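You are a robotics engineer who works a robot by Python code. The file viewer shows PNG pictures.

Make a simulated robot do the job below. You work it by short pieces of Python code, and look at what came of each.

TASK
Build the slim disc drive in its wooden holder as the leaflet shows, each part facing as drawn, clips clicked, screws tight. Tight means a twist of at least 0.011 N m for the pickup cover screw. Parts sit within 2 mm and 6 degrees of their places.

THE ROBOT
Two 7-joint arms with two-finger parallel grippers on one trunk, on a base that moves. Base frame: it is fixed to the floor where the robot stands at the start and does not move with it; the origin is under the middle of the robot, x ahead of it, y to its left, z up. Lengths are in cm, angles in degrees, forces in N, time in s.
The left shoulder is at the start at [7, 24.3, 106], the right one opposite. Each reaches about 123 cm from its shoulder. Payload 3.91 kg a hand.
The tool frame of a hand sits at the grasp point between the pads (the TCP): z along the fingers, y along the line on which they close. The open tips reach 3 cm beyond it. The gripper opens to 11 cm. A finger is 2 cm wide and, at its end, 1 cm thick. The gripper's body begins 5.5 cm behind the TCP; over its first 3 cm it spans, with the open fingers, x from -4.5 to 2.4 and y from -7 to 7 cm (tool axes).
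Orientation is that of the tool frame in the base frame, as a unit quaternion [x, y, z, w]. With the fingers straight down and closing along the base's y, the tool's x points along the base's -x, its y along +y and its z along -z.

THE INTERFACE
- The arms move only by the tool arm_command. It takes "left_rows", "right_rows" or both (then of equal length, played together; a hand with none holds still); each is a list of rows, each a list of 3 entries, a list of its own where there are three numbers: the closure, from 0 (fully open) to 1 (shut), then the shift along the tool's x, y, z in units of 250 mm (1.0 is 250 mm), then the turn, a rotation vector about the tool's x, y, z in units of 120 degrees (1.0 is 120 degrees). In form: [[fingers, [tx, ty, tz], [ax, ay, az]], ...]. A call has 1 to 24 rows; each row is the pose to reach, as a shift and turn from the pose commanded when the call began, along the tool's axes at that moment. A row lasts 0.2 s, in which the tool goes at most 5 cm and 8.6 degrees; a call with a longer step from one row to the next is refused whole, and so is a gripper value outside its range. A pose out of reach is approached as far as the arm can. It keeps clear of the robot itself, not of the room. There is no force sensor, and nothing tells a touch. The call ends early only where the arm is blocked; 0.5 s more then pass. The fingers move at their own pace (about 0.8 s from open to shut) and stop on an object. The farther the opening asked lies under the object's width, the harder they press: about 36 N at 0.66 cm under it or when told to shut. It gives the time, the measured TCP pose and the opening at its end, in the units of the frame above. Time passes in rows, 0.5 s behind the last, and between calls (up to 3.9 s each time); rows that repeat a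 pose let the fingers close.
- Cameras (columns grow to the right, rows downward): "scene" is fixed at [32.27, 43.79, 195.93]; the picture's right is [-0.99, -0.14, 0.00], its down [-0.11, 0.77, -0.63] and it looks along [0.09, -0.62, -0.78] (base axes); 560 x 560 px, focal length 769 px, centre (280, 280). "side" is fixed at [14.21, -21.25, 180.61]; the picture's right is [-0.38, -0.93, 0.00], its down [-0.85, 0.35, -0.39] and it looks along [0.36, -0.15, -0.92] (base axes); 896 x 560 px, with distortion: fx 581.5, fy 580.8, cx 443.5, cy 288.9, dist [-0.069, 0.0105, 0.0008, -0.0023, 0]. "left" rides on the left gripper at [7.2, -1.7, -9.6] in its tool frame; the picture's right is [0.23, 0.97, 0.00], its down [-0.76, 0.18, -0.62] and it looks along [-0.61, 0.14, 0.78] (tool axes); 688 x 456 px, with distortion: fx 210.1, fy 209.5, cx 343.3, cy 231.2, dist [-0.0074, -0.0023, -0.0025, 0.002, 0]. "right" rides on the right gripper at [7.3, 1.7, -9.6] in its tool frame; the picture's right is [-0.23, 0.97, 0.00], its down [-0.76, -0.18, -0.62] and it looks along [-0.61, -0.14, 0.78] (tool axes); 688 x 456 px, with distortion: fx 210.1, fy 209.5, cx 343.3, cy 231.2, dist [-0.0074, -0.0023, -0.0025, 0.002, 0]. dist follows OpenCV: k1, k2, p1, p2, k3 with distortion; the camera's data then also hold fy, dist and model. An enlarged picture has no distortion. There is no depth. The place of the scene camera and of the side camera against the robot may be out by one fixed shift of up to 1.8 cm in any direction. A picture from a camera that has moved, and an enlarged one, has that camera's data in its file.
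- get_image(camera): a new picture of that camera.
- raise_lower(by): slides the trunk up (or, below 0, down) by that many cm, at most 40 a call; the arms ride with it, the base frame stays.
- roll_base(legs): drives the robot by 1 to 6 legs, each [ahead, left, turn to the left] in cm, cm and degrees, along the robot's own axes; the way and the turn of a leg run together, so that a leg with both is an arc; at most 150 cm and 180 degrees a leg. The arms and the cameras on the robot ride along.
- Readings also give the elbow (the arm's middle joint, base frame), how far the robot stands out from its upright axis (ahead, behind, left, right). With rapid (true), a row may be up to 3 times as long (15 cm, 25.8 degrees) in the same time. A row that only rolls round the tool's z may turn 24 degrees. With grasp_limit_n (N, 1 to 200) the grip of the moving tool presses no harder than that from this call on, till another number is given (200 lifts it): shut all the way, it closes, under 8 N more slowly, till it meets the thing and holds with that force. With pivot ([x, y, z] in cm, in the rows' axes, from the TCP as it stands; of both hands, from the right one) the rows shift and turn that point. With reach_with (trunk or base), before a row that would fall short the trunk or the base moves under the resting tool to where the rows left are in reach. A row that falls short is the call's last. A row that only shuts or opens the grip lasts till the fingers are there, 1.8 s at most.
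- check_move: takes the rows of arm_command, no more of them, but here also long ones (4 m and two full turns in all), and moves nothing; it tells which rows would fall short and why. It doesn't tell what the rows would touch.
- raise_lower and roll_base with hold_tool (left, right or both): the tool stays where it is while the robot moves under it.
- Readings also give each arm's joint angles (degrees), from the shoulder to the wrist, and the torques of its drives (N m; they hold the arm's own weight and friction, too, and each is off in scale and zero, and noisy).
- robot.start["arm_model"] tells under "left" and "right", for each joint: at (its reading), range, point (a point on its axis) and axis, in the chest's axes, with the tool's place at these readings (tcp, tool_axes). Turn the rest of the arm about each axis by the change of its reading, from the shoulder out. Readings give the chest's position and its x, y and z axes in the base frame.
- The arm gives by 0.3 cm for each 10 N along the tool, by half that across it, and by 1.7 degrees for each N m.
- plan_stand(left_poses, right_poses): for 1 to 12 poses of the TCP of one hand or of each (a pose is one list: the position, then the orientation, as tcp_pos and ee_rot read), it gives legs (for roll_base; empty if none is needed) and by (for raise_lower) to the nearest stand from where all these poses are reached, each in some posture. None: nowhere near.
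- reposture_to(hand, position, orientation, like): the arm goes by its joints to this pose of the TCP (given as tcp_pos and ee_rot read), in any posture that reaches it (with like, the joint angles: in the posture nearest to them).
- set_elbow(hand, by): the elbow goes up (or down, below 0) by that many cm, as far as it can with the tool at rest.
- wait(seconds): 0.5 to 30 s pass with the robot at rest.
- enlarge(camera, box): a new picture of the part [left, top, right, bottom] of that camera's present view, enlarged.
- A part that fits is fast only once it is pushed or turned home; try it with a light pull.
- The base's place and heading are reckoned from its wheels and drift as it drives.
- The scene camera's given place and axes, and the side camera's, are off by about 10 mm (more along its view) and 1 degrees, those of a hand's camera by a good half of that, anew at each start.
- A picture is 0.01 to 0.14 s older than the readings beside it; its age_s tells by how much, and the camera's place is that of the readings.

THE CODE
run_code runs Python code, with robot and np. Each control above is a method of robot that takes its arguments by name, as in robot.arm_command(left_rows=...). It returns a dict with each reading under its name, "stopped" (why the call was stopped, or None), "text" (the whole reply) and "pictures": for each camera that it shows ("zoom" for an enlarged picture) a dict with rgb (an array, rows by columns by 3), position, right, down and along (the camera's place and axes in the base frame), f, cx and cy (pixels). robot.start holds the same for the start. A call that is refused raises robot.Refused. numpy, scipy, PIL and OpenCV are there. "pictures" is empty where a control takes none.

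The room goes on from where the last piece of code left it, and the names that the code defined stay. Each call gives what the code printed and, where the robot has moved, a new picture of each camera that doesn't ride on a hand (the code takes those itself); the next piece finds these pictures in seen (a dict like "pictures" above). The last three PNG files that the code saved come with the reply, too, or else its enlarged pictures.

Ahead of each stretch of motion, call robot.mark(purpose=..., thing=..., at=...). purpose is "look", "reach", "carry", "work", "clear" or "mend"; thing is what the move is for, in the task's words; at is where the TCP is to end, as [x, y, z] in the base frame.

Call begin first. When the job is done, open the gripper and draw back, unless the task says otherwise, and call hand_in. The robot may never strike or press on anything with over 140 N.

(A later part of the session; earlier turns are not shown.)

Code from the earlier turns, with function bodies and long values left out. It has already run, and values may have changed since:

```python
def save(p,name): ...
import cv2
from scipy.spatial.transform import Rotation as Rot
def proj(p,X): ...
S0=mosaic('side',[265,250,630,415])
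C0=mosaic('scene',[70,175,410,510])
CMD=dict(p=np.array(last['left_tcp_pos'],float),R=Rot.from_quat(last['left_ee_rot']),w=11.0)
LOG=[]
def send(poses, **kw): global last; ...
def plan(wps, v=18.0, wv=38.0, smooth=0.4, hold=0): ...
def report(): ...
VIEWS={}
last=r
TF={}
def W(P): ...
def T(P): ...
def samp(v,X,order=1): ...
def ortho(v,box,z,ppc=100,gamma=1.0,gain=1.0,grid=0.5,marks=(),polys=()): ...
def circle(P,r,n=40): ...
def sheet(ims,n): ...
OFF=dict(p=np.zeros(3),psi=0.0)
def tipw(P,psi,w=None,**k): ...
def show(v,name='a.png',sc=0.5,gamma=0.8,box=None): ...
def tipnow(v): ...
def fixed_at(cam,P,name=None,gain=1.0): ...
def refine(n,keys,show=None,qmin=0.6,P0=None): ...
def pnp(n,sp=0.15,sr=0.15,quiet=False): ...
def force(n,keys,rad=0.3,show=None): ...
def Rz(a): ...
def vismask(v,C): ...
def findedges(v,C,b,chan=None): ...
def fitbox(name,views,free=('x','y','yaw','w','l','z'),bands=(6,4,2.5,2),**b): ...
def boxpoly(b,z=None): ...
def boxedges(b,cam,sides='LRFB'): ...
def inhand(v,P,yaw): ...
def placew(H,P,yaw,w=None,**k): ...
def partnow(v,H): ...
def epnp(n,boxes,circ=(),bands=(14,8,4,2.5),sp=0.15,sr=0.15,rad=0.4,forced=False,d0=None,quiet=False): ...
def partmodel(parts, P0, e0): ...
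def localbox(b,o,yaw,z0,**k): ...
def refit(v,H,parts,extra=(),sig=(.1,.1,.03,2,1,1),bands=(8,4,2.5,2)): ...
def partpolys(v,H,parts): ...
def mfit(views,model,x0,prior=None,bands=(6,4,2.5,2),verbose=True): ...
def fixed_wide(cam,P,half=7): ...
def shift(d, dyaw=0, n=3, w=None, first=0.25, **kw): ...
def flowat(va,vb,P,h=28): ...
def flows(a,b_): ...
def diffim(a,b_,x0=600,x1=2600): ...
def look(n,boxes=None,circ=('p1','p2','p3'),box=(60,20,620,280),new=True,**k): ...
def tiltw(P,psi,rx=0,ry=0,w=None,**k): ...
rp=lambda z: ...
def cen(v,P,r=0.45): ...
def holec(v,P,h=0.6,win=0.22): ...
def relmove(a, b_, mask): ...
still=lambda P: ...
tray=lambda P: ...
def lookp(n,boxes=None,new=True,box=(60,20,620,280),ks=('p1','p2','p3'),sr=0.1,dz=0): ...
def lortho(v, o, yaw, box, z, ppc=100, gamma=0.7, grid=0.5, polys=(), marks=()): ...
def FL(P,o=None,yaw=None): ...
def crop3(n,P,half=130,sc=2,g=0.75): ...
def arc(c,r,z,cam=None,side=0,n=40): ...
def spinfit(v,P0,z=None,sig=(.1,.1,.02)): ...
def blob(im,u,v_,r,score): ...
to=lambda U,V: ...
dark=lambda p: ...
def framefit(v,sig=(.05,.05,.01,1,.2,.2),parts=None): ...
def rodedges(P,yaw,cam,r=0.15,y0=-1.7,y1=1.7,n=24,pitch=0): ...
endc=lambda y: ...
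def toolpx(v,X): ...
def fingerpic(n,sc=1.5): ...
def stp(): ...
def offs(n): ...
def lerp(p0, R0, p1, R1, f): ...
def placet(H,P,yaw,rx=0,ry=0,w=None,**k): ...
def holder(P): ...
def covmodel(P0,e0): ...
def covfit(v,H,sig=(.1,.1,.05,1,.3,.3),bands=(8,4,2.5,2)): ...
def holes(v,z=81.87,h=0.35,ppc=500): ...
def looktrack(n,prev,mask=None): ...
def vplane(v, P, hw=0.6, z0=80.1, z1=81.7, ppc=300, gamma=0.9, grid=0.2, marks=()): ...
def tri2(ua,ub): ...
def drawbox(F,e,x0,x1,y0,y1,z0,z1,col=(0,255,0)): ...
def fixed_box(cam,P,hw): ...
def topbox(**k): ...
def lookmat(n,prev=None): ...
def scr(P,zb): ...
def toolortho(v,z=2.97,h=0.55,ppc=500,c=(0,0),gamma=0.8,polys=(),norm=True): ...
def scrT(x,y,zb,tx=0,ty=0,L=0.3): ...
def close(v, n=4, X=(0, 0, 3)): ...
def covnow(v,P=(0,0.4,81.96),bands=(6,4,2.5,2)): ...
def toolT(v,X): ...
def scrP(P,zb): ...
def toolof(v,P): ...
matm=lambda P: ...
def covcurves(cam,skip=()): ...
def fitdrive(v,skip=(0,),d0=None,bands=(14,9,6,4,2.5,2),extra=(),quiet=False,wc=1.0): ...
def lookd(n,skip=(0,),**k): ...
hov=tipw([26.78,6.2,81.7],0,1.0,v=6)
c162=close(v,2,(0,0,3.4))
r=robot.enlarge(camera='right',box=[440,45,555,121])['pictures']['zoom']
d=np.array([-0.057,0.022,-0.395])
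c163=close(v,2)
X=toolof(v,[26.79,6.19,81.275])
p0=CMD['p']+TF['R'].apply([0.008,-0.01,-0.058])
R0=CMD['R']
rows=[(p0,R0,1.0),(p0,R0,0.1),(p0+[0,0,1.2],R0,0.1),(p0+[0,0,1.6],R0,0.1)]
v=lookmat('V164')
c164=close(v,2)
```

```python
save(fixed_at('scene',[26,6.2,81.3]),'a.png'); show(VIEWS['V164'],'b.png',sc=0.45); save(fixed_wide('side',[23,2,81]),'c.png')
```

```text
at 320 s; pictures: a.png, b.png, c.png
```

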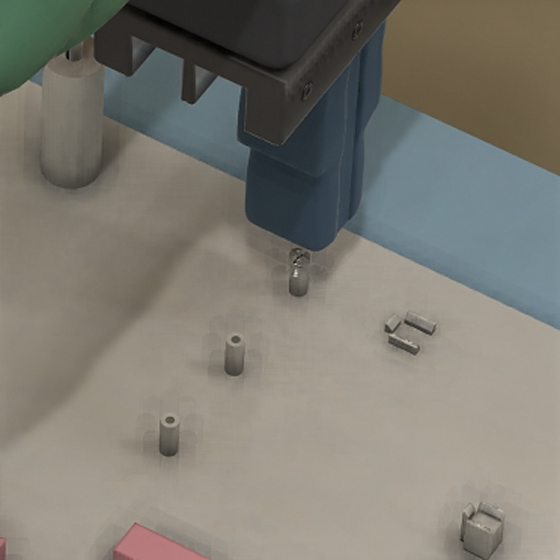

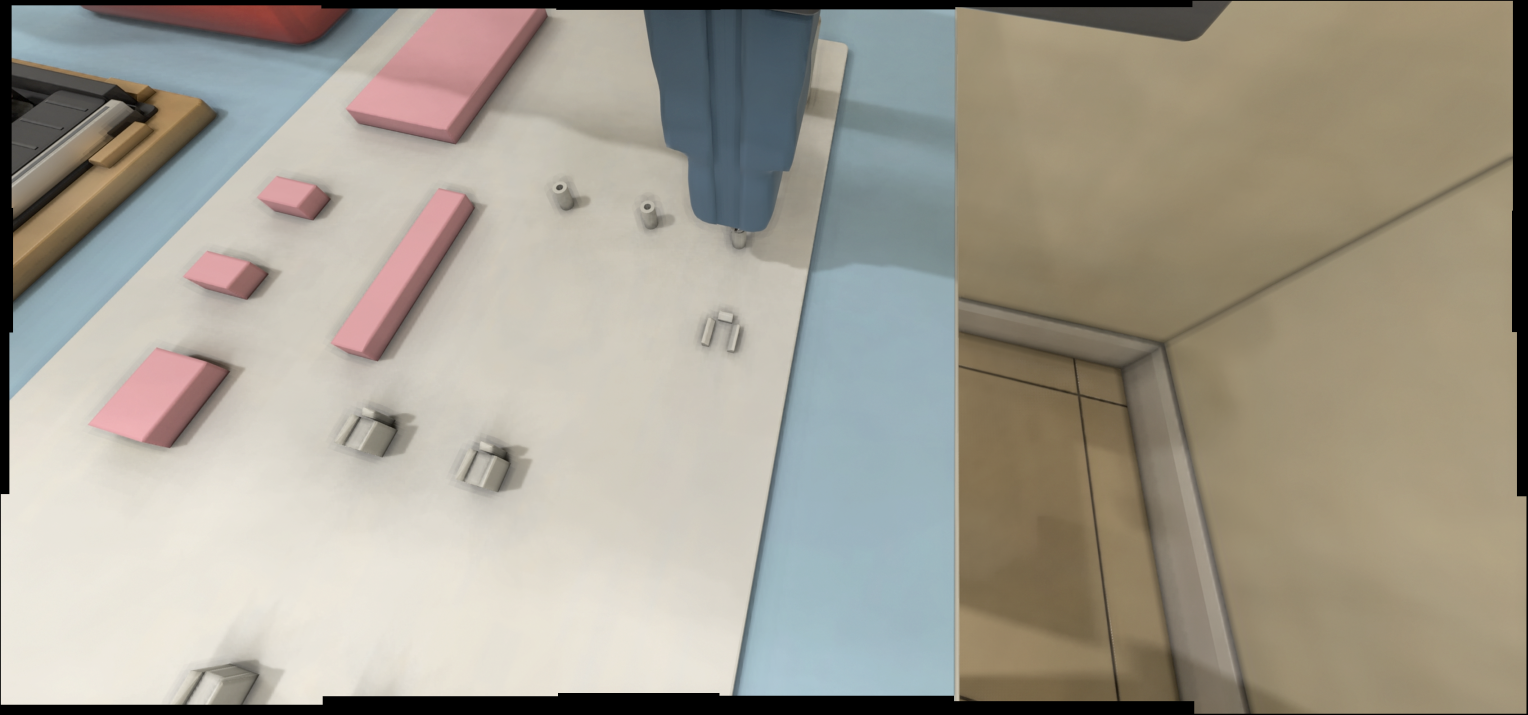

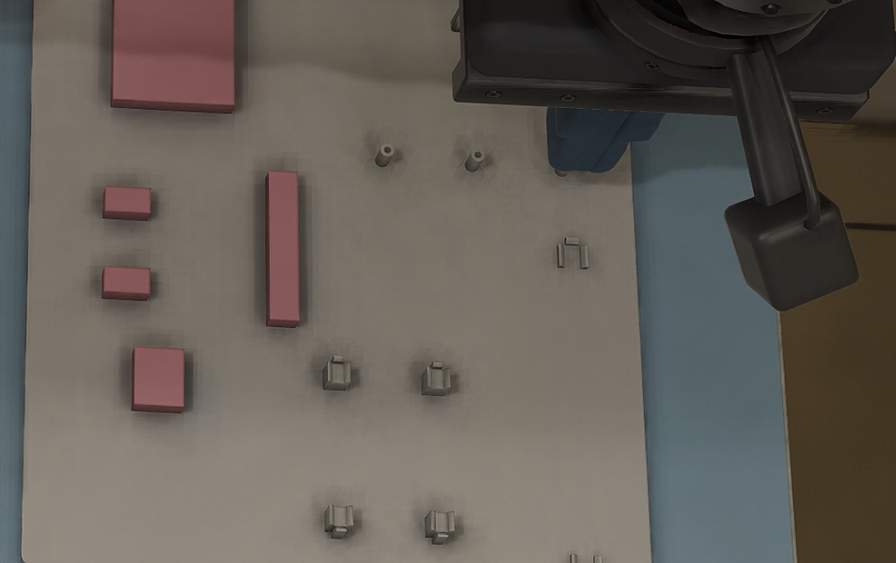

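```python
OFF['p']=np.array([-0.075,-0.02,-0.015])
R0=CMD['R']; pg=W(np.array([26.78,6.2,81.26])-OFF['p'])-R0.apply([0,0,3]); p0=CMD['p'].copy(); dz=pg[2]-p0[2]
robot.mark(purpose='mend',thing='pickup cover screw',at=list(map(float,pg)))
send([(np.r_[pg[:2],p0[2]+dz*f],R0,1.05) for f in(0.1,0.3,0.55,0.8,0.95,1)]); report()
v=lookmat('V165'); c165=close(v,2); X=toolof(v,[26.79,6.19,81.275]); print(X)
save(toolortho(c165,z=X[2]-0.055,h=0.8,polys=scrT(*X,L=0.3)),'a.png')
```

```text
t 321.5 tcp [ 37.82 -58.76  84.41] yaw -25.07 w 0.98 | meas-cmd [0.019 0.126 0.135] rot [0.05  0.224 0.204] | elbow [55.93, -11.32, 110.01] q [77.3, -15.2, -97.8, 81.2, -101.8, 83.5, -88.8] tq [52.35, -8.39, 30.69, 7.34, -0.3, 0.23, -0.34]
V165 {'matR': [0.8, 0.2], 'bS': [0.4, 0.4, 0.7, 0.2], 'bC2': [0.5, 0.5, 0.5, 0.3], 'bP': [0.1, 0.2, 0.0, 0.2]} sd 0.015
  tip [26.694  6.14  81.284] psi 0.13 axis [-0.156 -0.128] tip-cmdtip [-0.161 -0.08   0.009] true-read [-0.031 -0.037 -0.127] [ 0.146 -0.174 -0.078]
[-0.05  -0.096  3.008]
at 321 s; pictures: scene, side, a.png
```

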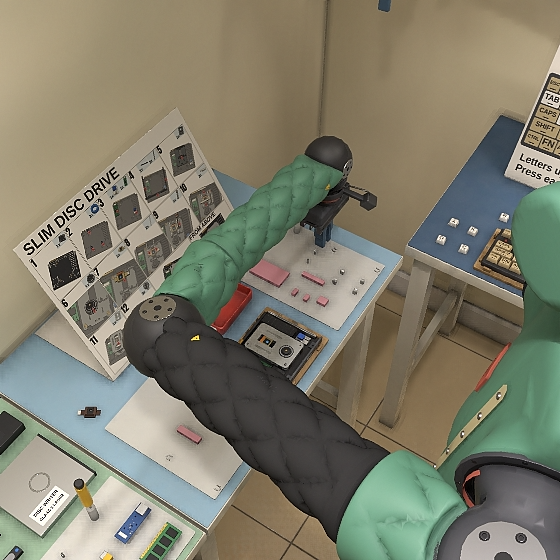

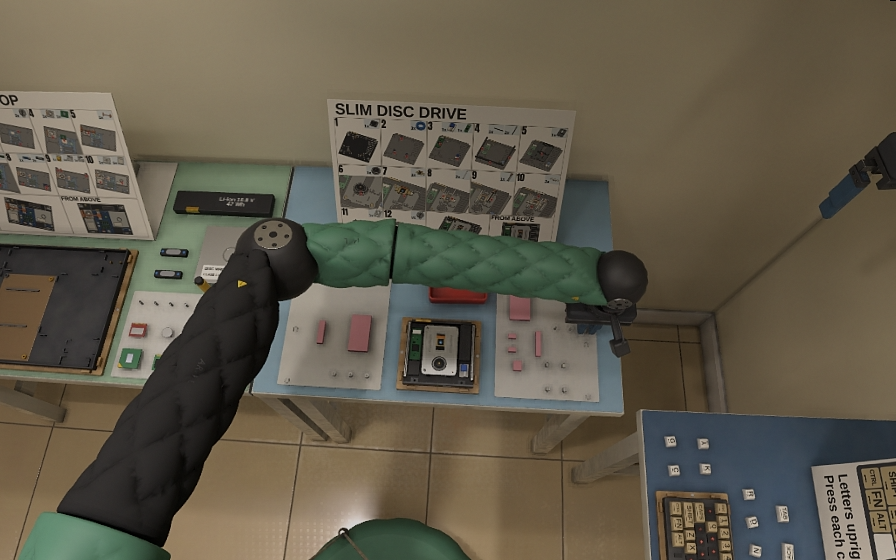

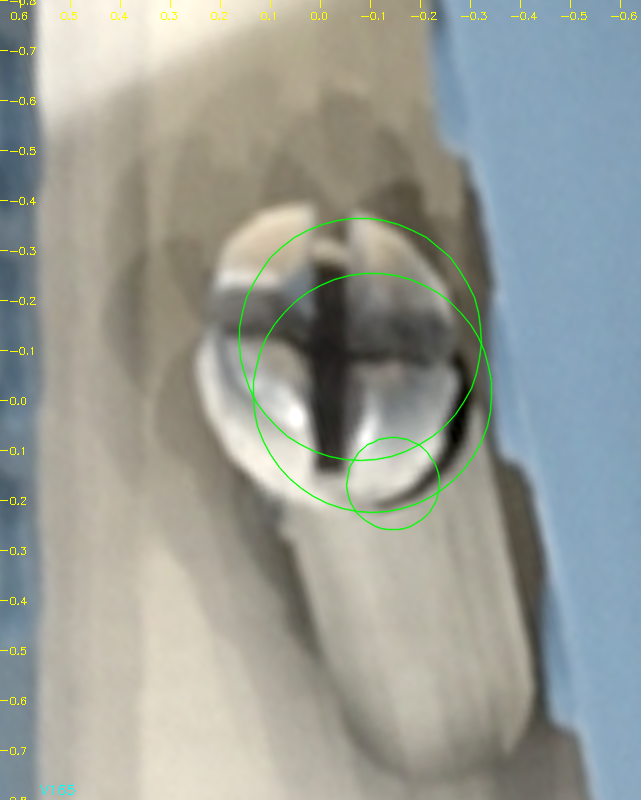

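```python
c165=close(VIEWS['V165'],4)
stand=[circle([26.79,6.19,81.275],0.22),circle([26.79,6.19,80.27],0.22)]
def big(q,polys=()):
    q=dict(q); q['rgb']=np.clip(q['rgb'],0,255); return ortho(q,(26.3,5.4,27.3,6.8),81.33,ppc=480,gamma=0.75,gain=1.5,grid=0.2,polys=polys)
save(np.hstack([big(c163),big(c165),big(c165,stand)]),'a.png')
v=VIEWS['V164']; save(ortho(v,(26.2,5.2,27.4,6.6),81.33,ppc=450,gamma=0.8,grid=0.2,polys=stand+scr([26.79,6.19],81.275)),'b.png')
s1_=fixed_at('side',[26.8,6.2,81.3]); s2_=fixed_at('scene',[26.8,6.2,81.3])
def cropF(F,P,h=70,sc=4):
    u=proj(F,W(P)).astype(int); im=F['rgb'][max(0,u[1]-h):u[1]+h,max(0,u[0]-h):u[0]+h]; im=np.clip(255*(im/im.max())**0.7,0,255).astype(np.uint8); return cv2.resize(im,(2*h*sc,2*h*sc),interpolation=cv2.INTER_CUBIC)
save(np.hstack([cropF(s1_,[26.8,6.2,81.3]),cropF(s2_,[26.8,6.2,81.3])]),'c.png')
```

```text
at 321 s; pictures: a.png, b.png, c.png
```

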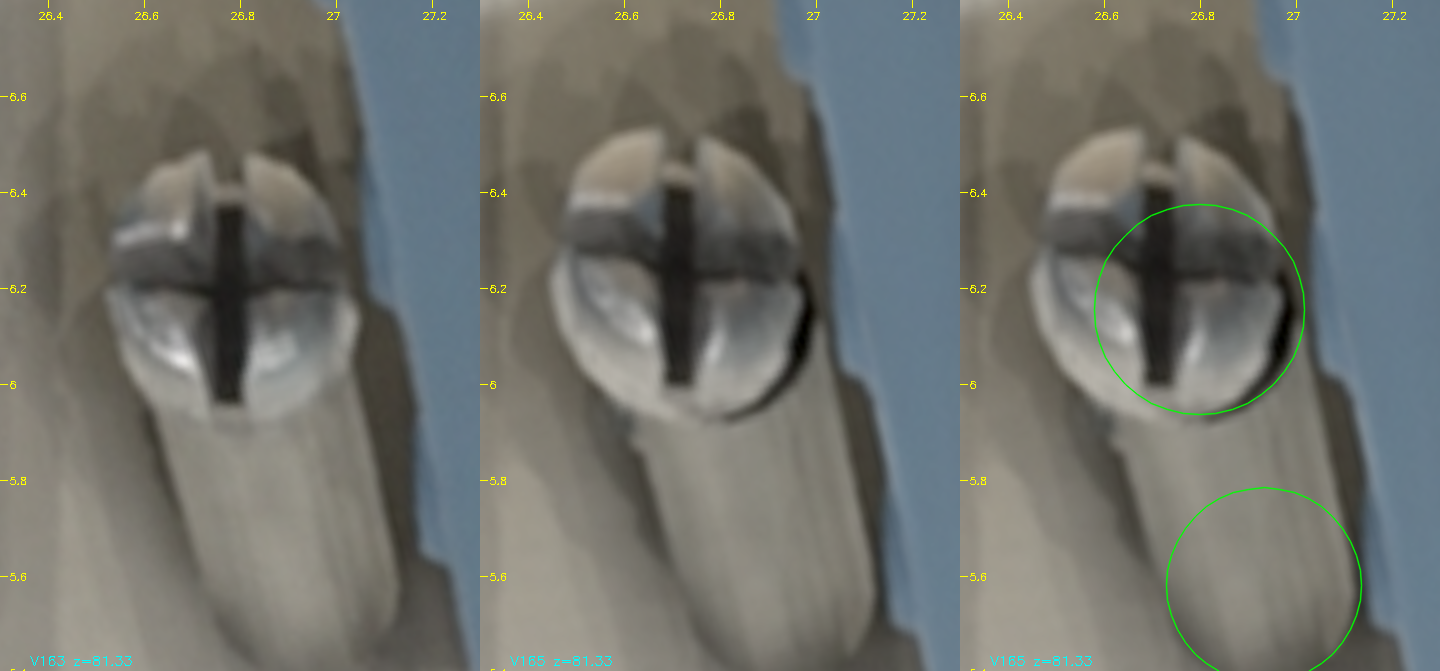

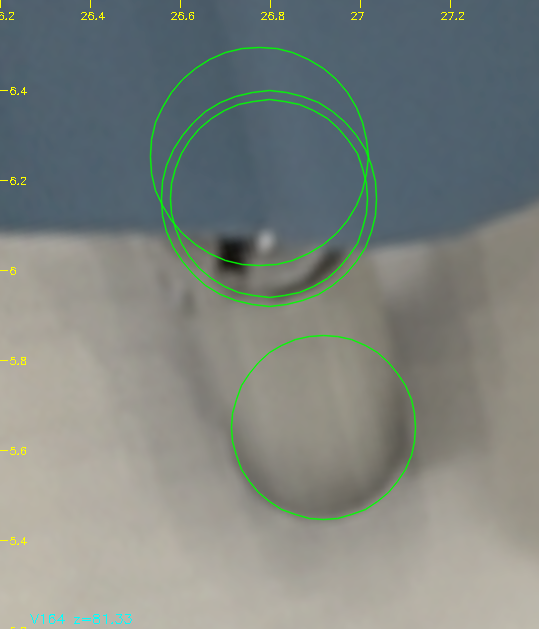

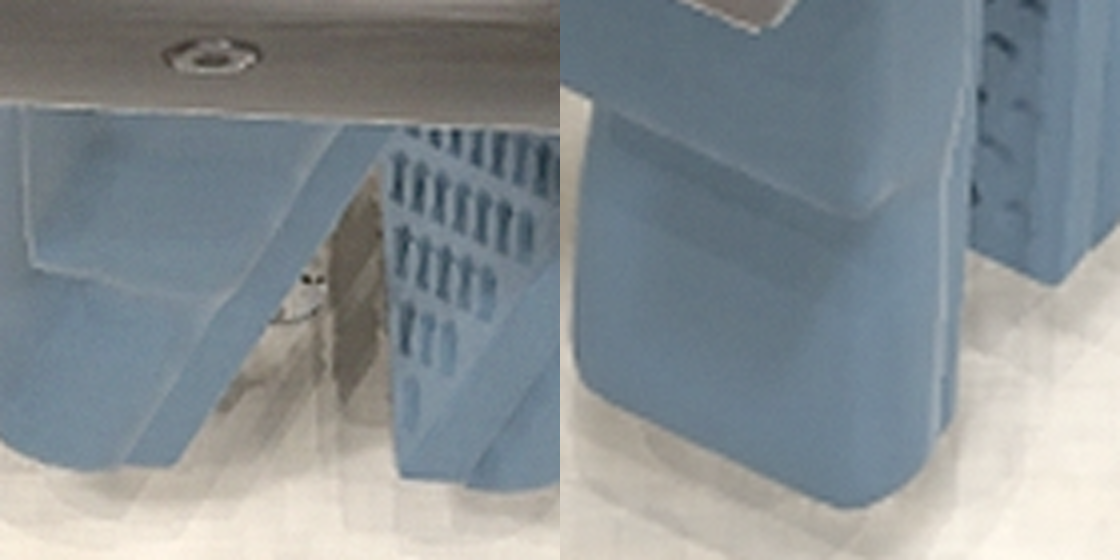

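```python
import inspect
print(CMD, OFF)
report()
```

```text
{'p': array([ 37.801, -58.886,  84.275]), 'R': Rotation.from_matrix(array([[-0.904,  0.427,  0.   ],
                            [ 0.427,  0.904,  0.   ],
                            [ 0.   ,  0.   , -1.   ]])), 'w': 1.05} {'p': array([-0.075, -0.02 , -0.015]), 'psi': 0.0}
t 321.5 tcp [ 37.82 -58.76  84.41] yaw -25.07 w 0.98 | meas-cmd [0.019 0.126 0.135] rot [0.05  0.224 0.204] | elbow [55.93, -11.32, 110.01] q [77.3, -15.2, -97.8, 81.2, -101.8, 83.5, -88.8] tq [52.35, -8.39, 30.69, 7.34, -0.3, 0.23, -0.34]
at 321 s; pictures: none, as the robot has not moved
```

```python
v=lookmat('V166'); print(tipnow(v))
c=close(v,6)
o1=toolortho(c,z=2.9,h=0.7,polys=())
o2=ortho(c,(26.1,5.6,27.4,6.9),81.35,ppc=450,gamma=0.8,grid=0.1,polys=scr((26.79,6.19),81.275))
save(sheet([o1,o2],2),'a.png')
```

```text
V166 {'matR': [0.8, 0.3], 'bS': [0.3, 0.4, 0.7, 0.2], 'bC2': [0.4, 0.5, 0.5, 0.3], 'bP': [0.1, 0.2, 0.1, 0.2]} sd 0.015
  tip [26.694  6.14  81.284] psi 0.12 axis [-0.153 -0.126] tip-cmdtip [-0.161 -0.08   0.009] true-read [-0.031 -0.037 -0.126] [ 0.143 -0.175 -0.079]
[26.694  6.14  81.284]
at 321 s; pictures: a.png
```

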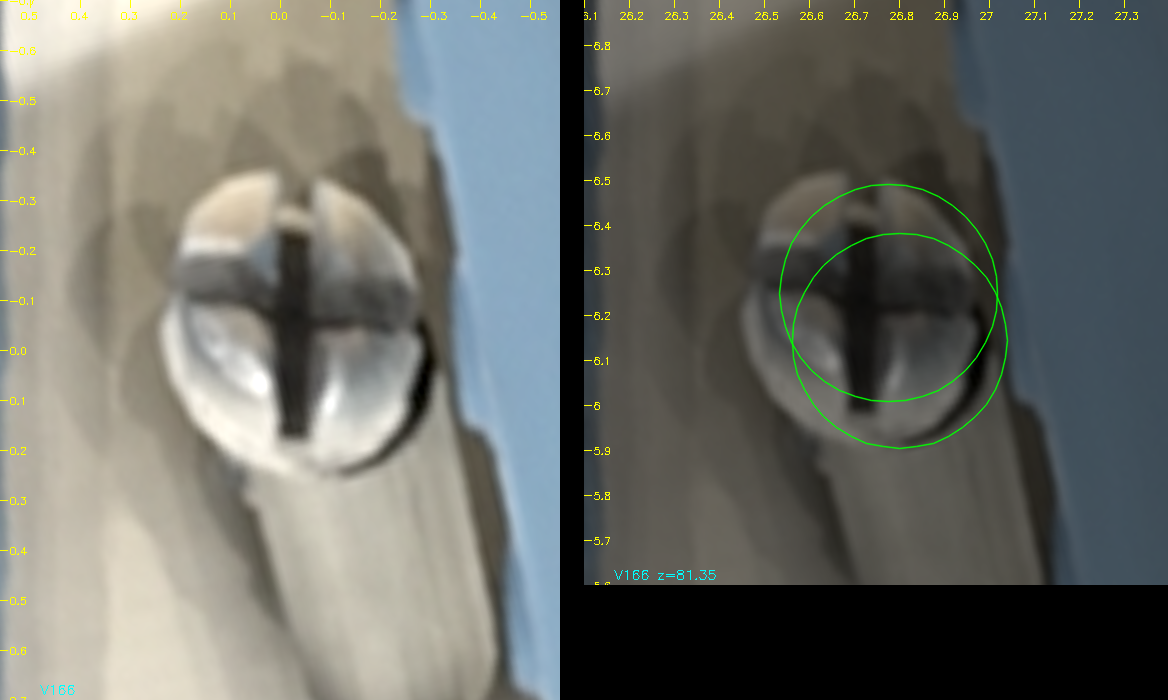

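```python
robot.mark(purpose='mend',thing='third cover screw',at=list(map(float,CMD['p']+[0,0,1.6])))
p0,R0=CMD['p'].copy(),CMD['R']
send([(p0,R0,0.1)]*3+[(p0+[0,0,1.2],R0,0.1),(p0+[0,0,1.6],R0,0.1)],grasp_limit_n=200); report()
v=lookmat('V167'); c=close(v,6)
o1=toolortho(c,z=2.97,h=0.7,polys=scrT(0.085,-0.015,2.99))
o2=ortho(v,(25.8,5.2,27.8,7.2),81.35,ppc=300,gamma=0.8,grid=0.2,polys=scr((26.79,6.19),81.275))
save(sheet([o1,o2],2),'a.png')
```

```text
t 323.0 tcp [ 37.89 -58.77  85.85] yaw -25.07 w 0.01 | meas-cmd [ 0.089  0.116 -0.025] rot [0.05  0.224 0.204] | elbow [56.34, -11.59, 111.48] q [78.2, -15.1, -97.0, 81.7, -101.0, 84.2, -88.7] tq [52.78, -6.5, 29.23, 7.88, -0.2, 0.4, -0.43]
V167 {'matR': [0.5, 0.2], 'bS': [0.3, 0.5, 0.7, 0.1], 'bC2': [0.5, 0.5, 0.5, 0.5], 'bP': [0.2, 0.2, 0.1, 0.2]} sd 0.016
  tip [26.683  6.21  82.828] psi 0.15 axis [-0.171 -0.192] tip-cmdtip [-0.172 -0.01  -0.047] true-read [-0.02  -0.031 -0.022] [ 0.187 -0.123 -0.054]
at 323 s; pictures: scene, side, a.png
```

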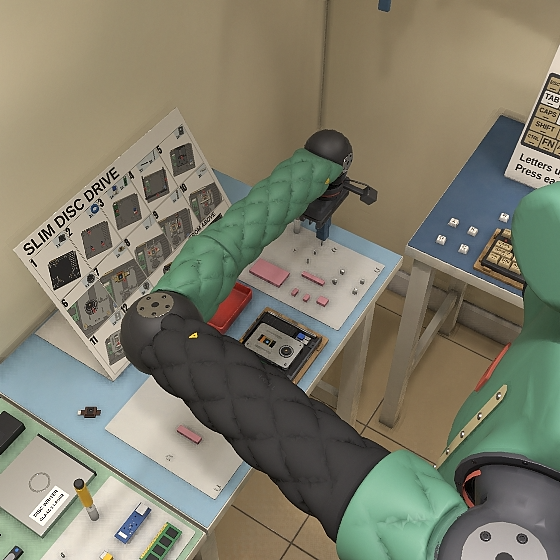

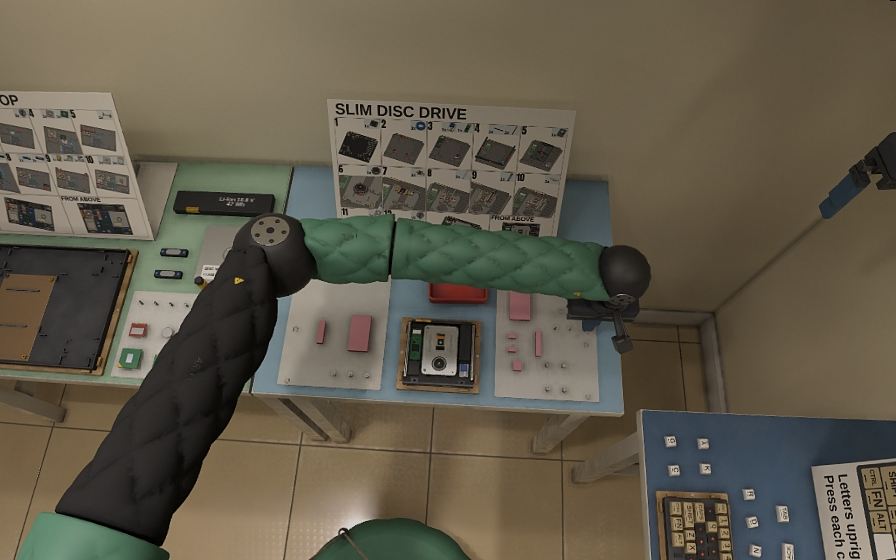

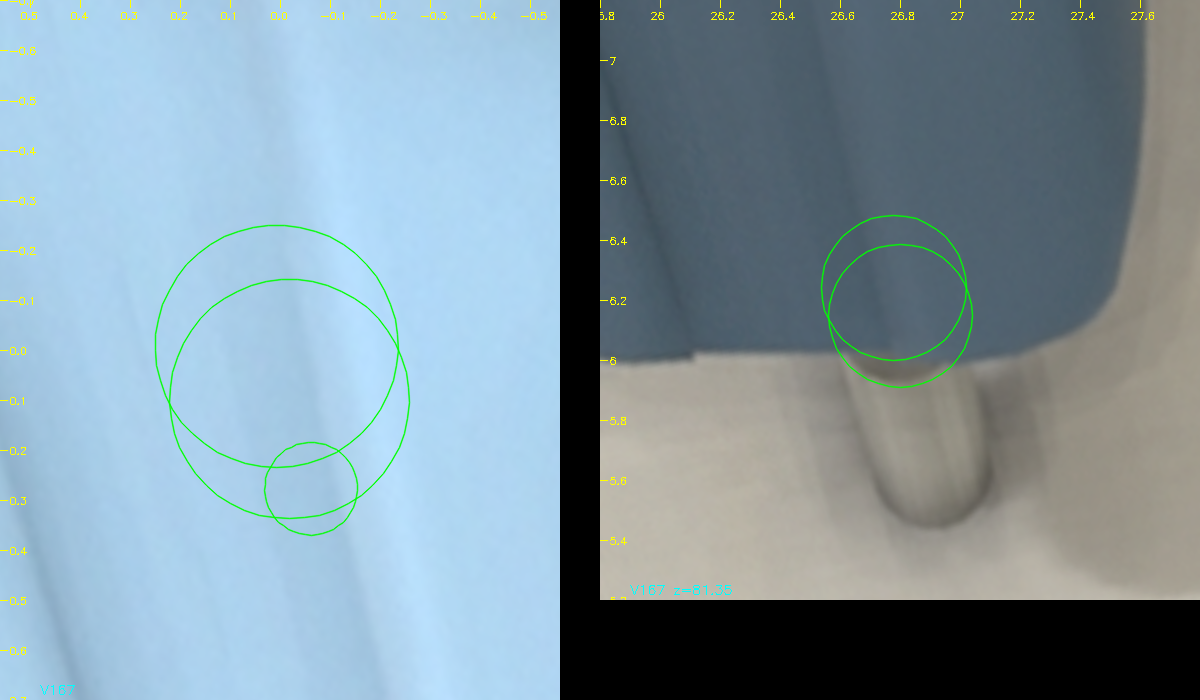

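```python
show(v,'a.png',sc=0.4)
a=fixed_box('scene',(26.79,6.19,81.3),31); b=fixed_box('side',(26.79,6.19,81.3),50)
o=ortho(v,(24,3,30,9),80.5,ppc=120,gamma=0.7,grid=0.5)
save(o,'b.png')
ims=[np.asarray(a['rgb']).astype(np.uint8),np.asarray(b['rgb']).astype(np.uint8)]
save(sheet(ims,2),'c.png')
```

```text
at 323 s; pictures: a.png, b.png, c.png
```

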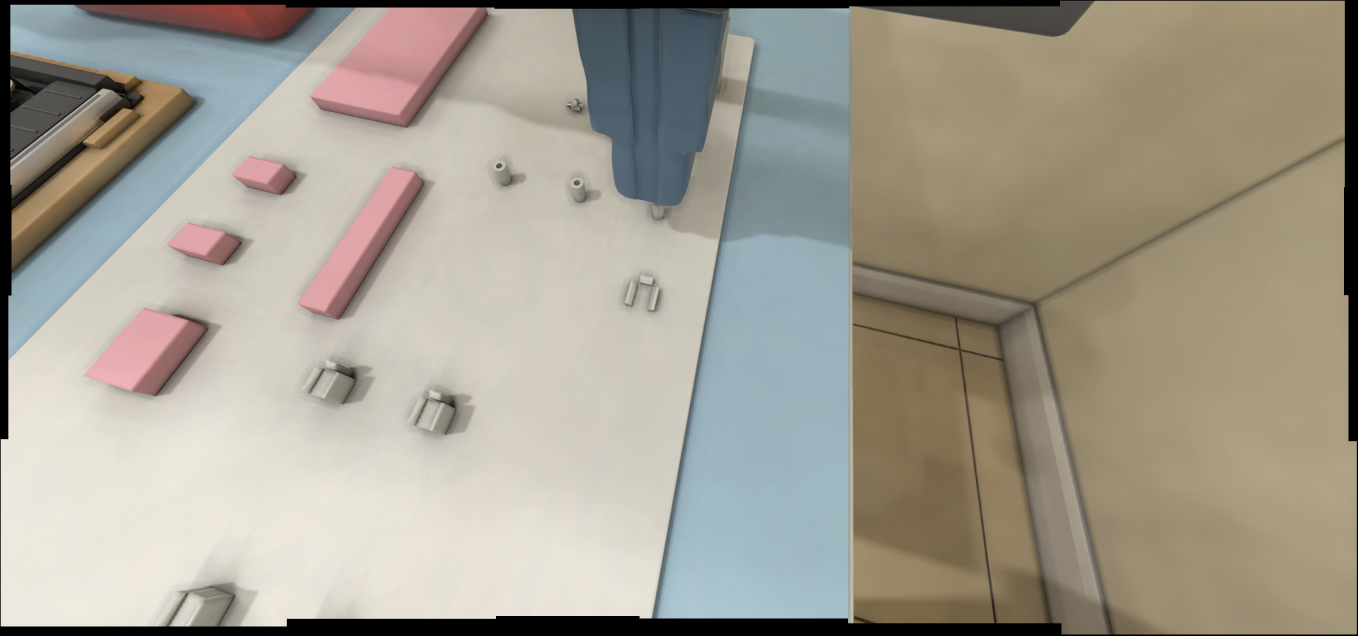

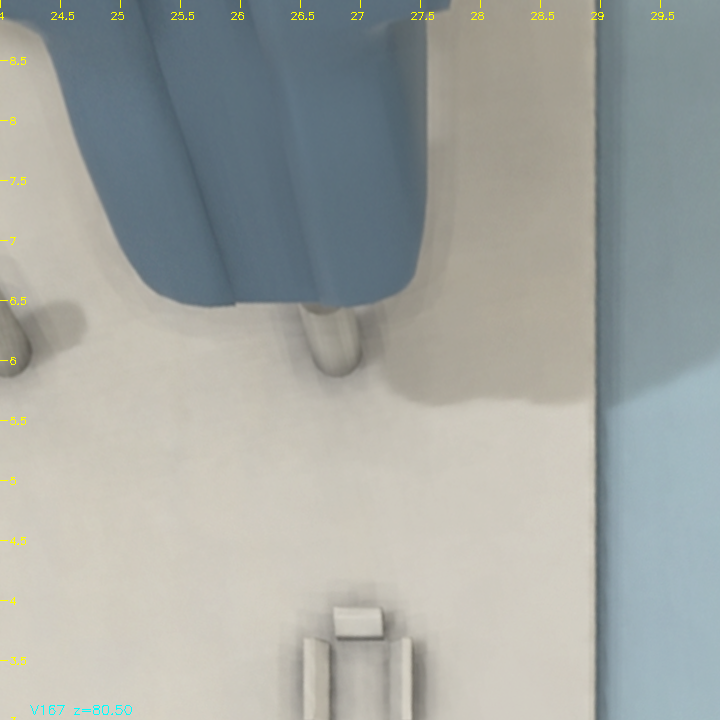

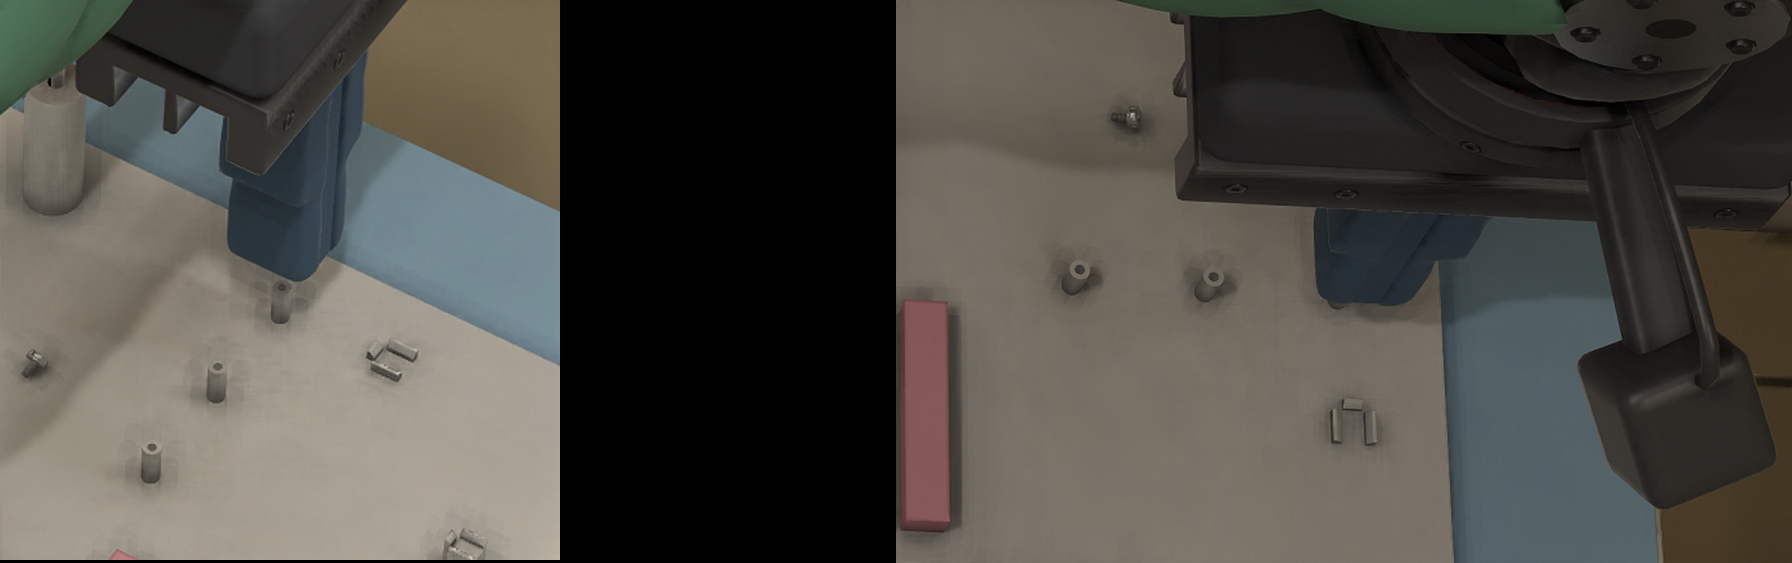

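```python
o=ortho(v,(21,9,25,13),80.5,ppc=150,gamma=0.7,grid=0.5)
save(o,'a.png')
for i,(p,R,w,r) in enumerate(LOG[-45:]):
    tip=T(p+R.apply([0,0,3]))
    print(len(LOG)-45+i, r['t'], np.round(tip,2), 'cmd w %.2f'%w, 'read',r['left_width'])
am=robot.start['arm_model']['left']
print(am)
```

```text
155 252.2 [ 0.1   4.43 81.87] cmd w 0.30 read 0.53
156 252.6 [ 0.08  4.44 82.03] cmd w 0.30 read 0.53
157 254.2 [ 0.11  4.43 81.88] cmd w 0.90 read 0.86
158 255.2 [ 0.41  4.39 82.93] cmd w 1.05 read 1.07
159 258.6 [13.33  2.59 82.03] cmd w 4.00 read 4.01
160 260.8 [13.33  2.69 81.42] cmd w 2.90 read 3.2
161 263.0 [ 0.19  0.97 82.09] cmd w 2.90 read 3.2
162 264.1 [ 0.17  0.83 81.78] cmd w 2.90 read 3.2
163 265.2 [ 0.17  0.88 81.06] cmd w 2.90 read 3.2
164 266.3 [ 0.17  0.86 81.89] cmd w 2.90 read 3.2
165 267.8 [ 0.18  0.89 81.69] cmd w 3.65 read 3.66
166 268.8 [ 0.76  1.03 82.98] cmd w 3.84 read 3.81
167 270.9 [14.75 11.52 81.53] cmd w 7.00 read 7.22
168 272.8 [14.71 11.48 80.84] cmd w 5.85 read 6.1
169 275.1 [ 0.08  0.5  81.88] cmd w 5.85 read 6.1
170 276.2 [ 0.17  0.44 81.58] cmd w 5.85 read 6.1
171 276.9 [ 0.12  0.48 81.45] cmd w 5.85 read 6.1
172 277.6 [ 0.09  0.48 81.56] cmd w 5.85 read 6.1
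173 278.9 [ 0.09  0.48 81.66] cmd w 6.60 read 6.74
174 279.9 [ 0.7   0.63 82.85] cmd w 6.43 read 6.43
175 282.4 [21.33  6.28 81.79] cmd w 1.10 read 3.15
176 286.2 [21.31  6.28 81.22] cmd w 0.22 read 0.45
177 289.0 [-2.34  4.5  82.49] cmd w 0.22 read 0.45
178 290.1 [-2.38  4.62 82.18] cmd w 0.22 read 0.19
179 291.2 [-2.38  4.62 82.88] cmd w 1.20 read 1.22
180 293.9 [24.12  6.26 81.77] cmd w 1.10 read 1.22
181 295.9 [24.09  6.26 81.23] cmd w 0.25 read 0.43
182 298.8 [-2.37 -3.52 82.5 ] cmd w 0.25 read 0.22
183 301.6 [24.1   6.25 81.72] cmd w 1.10 read 1.13
184 302.5 [24.08  6.25 81.31] cmd w 1.10 read 1.13
185 303.3 [24.01  6.25 81.35] cmd w 1.10 read 1.13
186 305.7 [24.03  6.25 81.93] cmd w 0.22 read 0.22
187 306.5 [24.03  6.25 81.93] cmd w 1.00 read 0.99
188 307.6 [24.07  6.2  81.26] cmd w 0.99 read 0.99
189 308.8 [24.1   6.22 82.87] cmd w 0.10 read 0.36
190 311.6 [-2.3  -3.51 82.5 ] cmd w 0.10 read 0.36
191 312.3 [-2.36 -3.39 82.09] cmd w 0.10 read 0.36
192 313.2 [-2.39 -3.34 82.06] cmd w 0.10 read 0.36
193 314.2 [-2.39 -3.34 82.21] cmd w 1.00 read 0.92
194 315.0 [-1.1  -2.93 83.14] cmd w 1.00 read 0.92
195 317.7 [26.87  6.25 81.7 ] cmd w 1.00 read 0.92
196 318.5 [26.81  6.27 81.31] cmd w 1.00 read 0.92
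197 319.8 [26.82  6.26 82.85] cmd w 0.10 read 0.01
198 321.5 [26.86  6.22 81.28] cmd w 1.05 read 0.98
199 323.0 [26.86  6.22 82.88] cmd w 0.10 read 0.01
{'at': [100.45, 9.6, -77.89, 71.75, -84.57, 105.87, -115.98], 'range': [[-66.0, 170.0], [-23.0, 147.0], [-147.0, 147.0], [2.0, 144.0], [-164.0, 164.0], [-115.0, 115.0], [-172.0, 172.0]], 'point': [[6.1, 16.14, 0.04], [6.11, 24.8, 0.0], [21.81, 27.53, 3.02], [58.91, 30.3, 10.96], [68.85, 18.24, 15.94], [83.02, -11.01, 25.72], [83.11, -11.06, 20.22]], 'axis': [[0.0, -1.0, 0.0052], [-0.1897, 0.0051, 0.9818], [-0.9681, -0.1677, -0.1862], [0.2198, -0.2118, -0.9523], [-0.4174, 0.8618, -0.288], [0.8986, 0.4387, 0.0105], [-0.0161, 0.009, 0.9998]], 'slides': [False, False, False, False, False, False, False], 'tcp': [83.32, -11.19, 6.72], 'tool_axes': [[-0.9999, -0.0008, -0.0161], [-0.0007, 1.0, -0.0091], [0.0161, -0.009, -0.9998]]}
at 323 s; pictures: a.png
```

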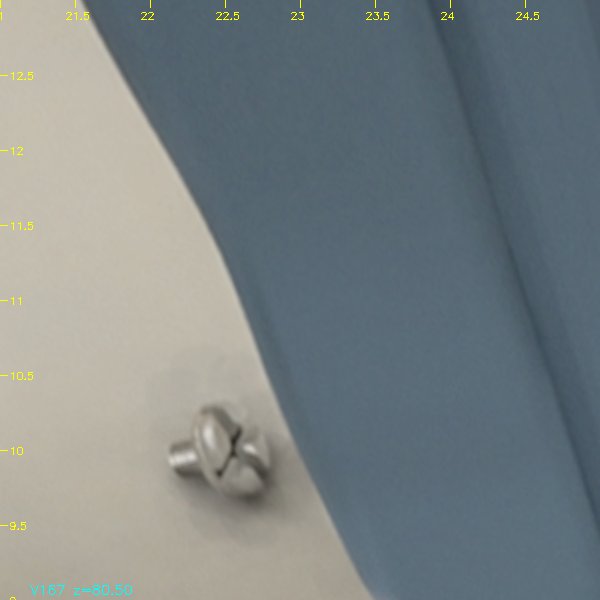

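```python
Ps=np.array([22.5,10.0,80.5])
c=close(v,8,X=toolof(v,Ps)); VIEWS['V167c']=c
def lookat(v,P,hw=0.7,n=600,gamma=0.8,polys=(),norm=True):
    # picture on the plane through P square to the line of sight, up = +z
    cam=T(v['position']); P=np.array(P,float); d=P-cam; d/=np.linalg.norm(d); u=np.cross(d,[0,0,1]); u/=np.linalg.norm(u); w=np.cross(u,d)
    s=np.linspace(-hw,hw,n); A,B=np.meshgrid(s,s[::-1]); G=P+A[...,None]*u+B[...,None]*w
    o=samp(v,W(G.reshape(-1,3)).reshape(G.shape)).astype(float)
    if norm: o=o/np.percentile(o.max(-1),99.7)*255
    o=np.clip(255*(o/255.)**gamma,0,255).astype(np.uint8).copy()
    for pl in polys:
        Q=cam+(pl-cam)*(((P-cam)@d)/((pl-cam)@d))[:,None]-P
        cv2.polylines(o,[np.round(np.c_[(Q@u+hw),(hw-Q@w)]/(2*hw)*(n-1)).astype(np.int32)],True,(0,255,0),1,cv2.LINE_AA)
    cv2.putText(o,'%s az%.0f el%.0f'%(v.get('name',''),np.degrees(np.arctan2(d[1],d[0])),np.degrees(np.arcsin(d[2]))),(10,n-8),0,0.5,(0,255,255),1)
    return o
def avgfixed(cam,P,n=6):
    vs=[fixed_at(cam,P) for i in range(n)]; q=dict(vs[0]); q['rgb']=np.mean([x['rgb'] for x in vs],0).astype(np.float32); return q
fa=avgfixed('scene',Ps); fb=avgfixed('side',Ps)
def scrW(C,az,el):
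    # C: centre of the head's underside; axis toward the tip at azimuth az, el below level
    a=np.array([np.cos(np.radians(az))*np.cos(np.radians(el)),np.sin(np.radians(az))*np.cos(np.radians(el)),-np.sin(np.radians(el))])
    u=np.cross(a,[0,0,1.]); u/=np.linalg.norm(u); w=np.cross(a,u); t=np.linspace(0,2*np.pi,40)
    c=lambda r,s:np.array(C)+a*s+r*(np.outer(np.cos(t),u)+np.outer(np.sin(t),w))
    return [c(0.25,0),c(0.25,-0.14),c(0.095,0.3),c(0.02,-0.21)]
pl=scrW((22.45,10.0,80.27+0.25*np.cos(np.radians(27))),180,27)
save(sheet([lookat(c,Ps,n=500),lookat(fa,Ps,hw=1.0,n=500),lookat(fb,Ps,hw=1.0,n=500),lookat(c,Ps,n=500,polys=pl),lookat(fa,Ps,hw=1,n=500,polys=pl),lookat(fb,Ps,hw=1,n=500,polys=pl)],3),'a.png')
```

```text
at 323 s; pictures: a.png
```

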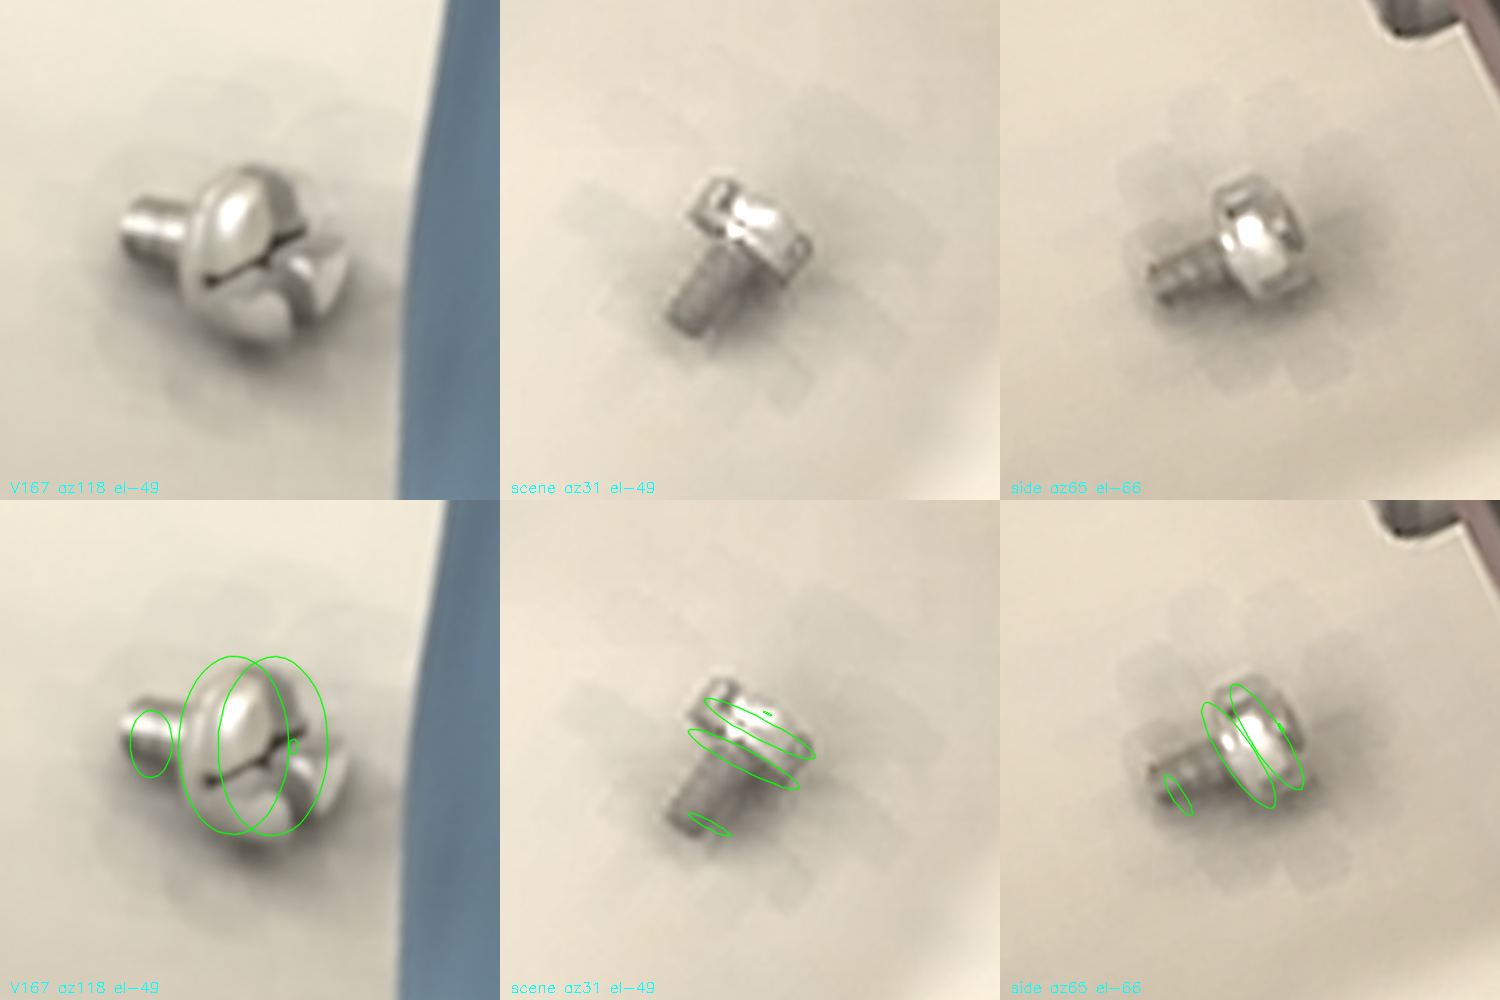

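```python
def scrW(C,az,el,L=0.4,R=0.25,r=0.1,h=0.2,hc=0.12):
    a=np.array([np.cos(np.radians(az))*np.cos(np.radians(el)),np.sin(np.radians(az))*np.cos(np.radians(el)),-np.sin(np.radians(el))])
    u=np.cross(a,[0,0,1.]); u/=np.linalg.norm(u); w=np.cross(a,u); t=np.linspace(0,2*np.pi,40)
    c=lambda r,s:np.array(C)+a*s+r*(np.outer(np.cos(t),u)+np.outer(np.sin(t),w))
    return [c(R,0),c(R,-hc),c(r,L),c(r,0),c(0.02,-h)]
def pix2ray(v,P,hw,n,px):
    cam=T(v['position']); P=np.array(P,float); d=P-cam; d/=np.linalg.norm(d); u=np.cross(d,[0,0,1]); u/=np.linalg.norm(u); w=np.cross(u,d)
    return np.array([px[0]/(n-1)*2*hw-hw, hw-px[1]/(n-1)*2*hw]),u,w,d
# axis direction from the in-picture directions (tip minus head centre)
obs=[(c,0.7,(150,228),(275,258)),(fa,1.0,(185,325),(262,205)),(fb,1.0,(160,284),(290,228))]
A=[];b=[]
for vv,hw,tip,top in obs:
    t,u,w,d=pix2ray(vv,Ps,hw,500,tip); h,_,_,_=pix2ray(vv,Ps,hw,500,top); A+=[u,w]; b+=list(t-h)
x=np.linalg.lstsq(np.array(A),np.array(b),rcond=None)[0]; print(x,np.linalg.norm(x),np.degrees(np.arctan2(x[1],x[0])),np.degrees(np.arcsin(-x[2]/np.linalg.norm(x))),np.array(A)@x-b)
ims=[]
for az,el,L in [(174,21,0.38)]:
    C=np.array([22.46,10.0,80.27+0.25*np.cos(np.radians(el))])
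    ims+=[lookat(c,Ps,hw=0.55,n=550,polys=scrW(C,az,el,L)),lookat(fa,Ps,hw=0.7,n=550,polys=scrW(C+[-0.03,0.02,0.08],az,el,L)),lookat(fb,Ps,hw=0.7,n=550,polys=scrW(C+[0.02,0.02,0.03],az,el,L))]
save(sheet(ims,3),'a.png')
```

```text
[-0.493  0.107 -0.28 ] 0.5771592158546816 167.75520193666875 28.989690129396458 [-0.035 -0.023 -0.036  0.019  0.029  0.006]
at 323 s; pictures: a.png
```

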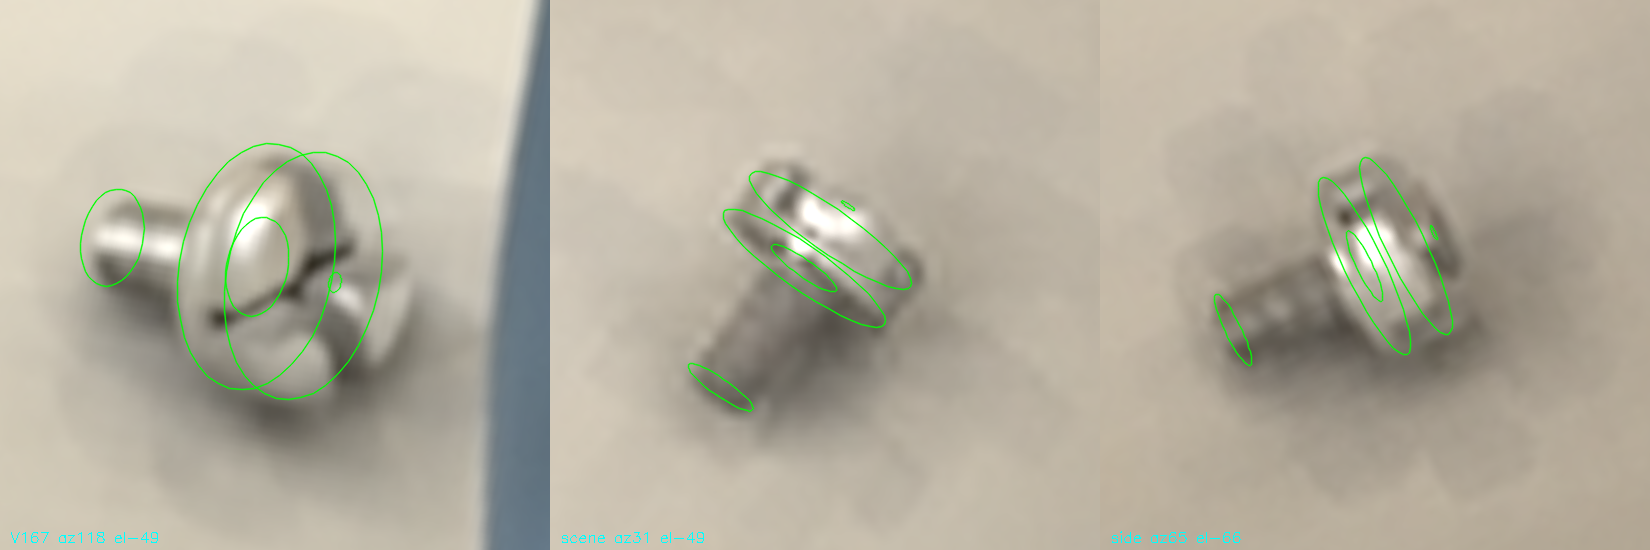

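```python
vcur=VIEWS['V167']
def drawT(img_v,polys,col=(0,255,0)):
    o=np.asarray(img_v['rgb']).astype(np.uint8).copy()
    o=(255*(o/255.)**0.6).astype(np.uint8)
    for pl in polys:
        d=np.array(pl)-img_v['position']; u=np.c_[d@img_v['right'],d@img_v['down']]/(d@img_v['along'])[:,None]*img_v['f']+[img_v['cx'],img_v['cy']]
        cv2.polylines(o,[np.round(u).astype(np.int32)],True,col,1,cv2.LINE_AA)
    return o
def toolW(v,X): return v['tp']+v['tR'].apply(np.array(X,float))
def rect(x0,x1,y0,y1,z): return [[x0,y0,z],[x1,y0,z],[x1,y1,z],[x0,y1,z]]
def circ(r,z,c=(0,0)): t=np.linspace(0,2*np.pi,40); return np.c_[c[0]+r*np.cos(t),c[1]+r*np.sin(t),np.full(40,z)]
hp=[rect(-2.4,2.4,-5.8,5.8,-5.5),rect(-2.4,2.4,-5.8,5.8,-8.5),rect(-1,1,-1,1,3),circ(4,-11),circ(0.3,-9.6,(7.2,-1.7))]
Pc=toolT(vcur,(2,0,-6))
a=fixed_box('scene',Pc,62); b=fixed_box('side',Pc,100)
r=robot.get_image(camera='right')['pictures']['right']
print('right cam',T(r['position']),'right tcp',T(np.array(last['right_tcp_pos'])),TF['R'].inv().apply(Rot.from_quat(last['right_ee_rot']).as_matrix().T))
print('scene',T(C0['position']),'side',T(S0['position']), 'chest',{k:last[k] for k in last if 'chest' in k or 'base' in k})
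save(sheet([drawT(a,[toolW(vcur,p) for p in hp]),drawT(b,[toolW(vcur,p) for p in hp])],2),'a.png')
save(r,'b.png')
```

```text
right cam [ 53.69    1.881 134.02 ] right tcp [ 54.548   9.363 124.35 ] [[ 0.119 -0.993  0.002]
 [-0.993 -0.119  0.002]
 [-0.001 -0.002 -1.   ]]
scene [-65.291 -42.494 198.052] side [  2.843 -31.905 182.466] chest {'chest position': [0.53, -1.19, 122.05], 'chest axes': [[0.9487, -0.3161, -0.0073], [0.3161, 0.9487, 0.0075], [0.0046, -0.0094, 0.9999]]}
at 323 s; pictures: a.png, b.png
```

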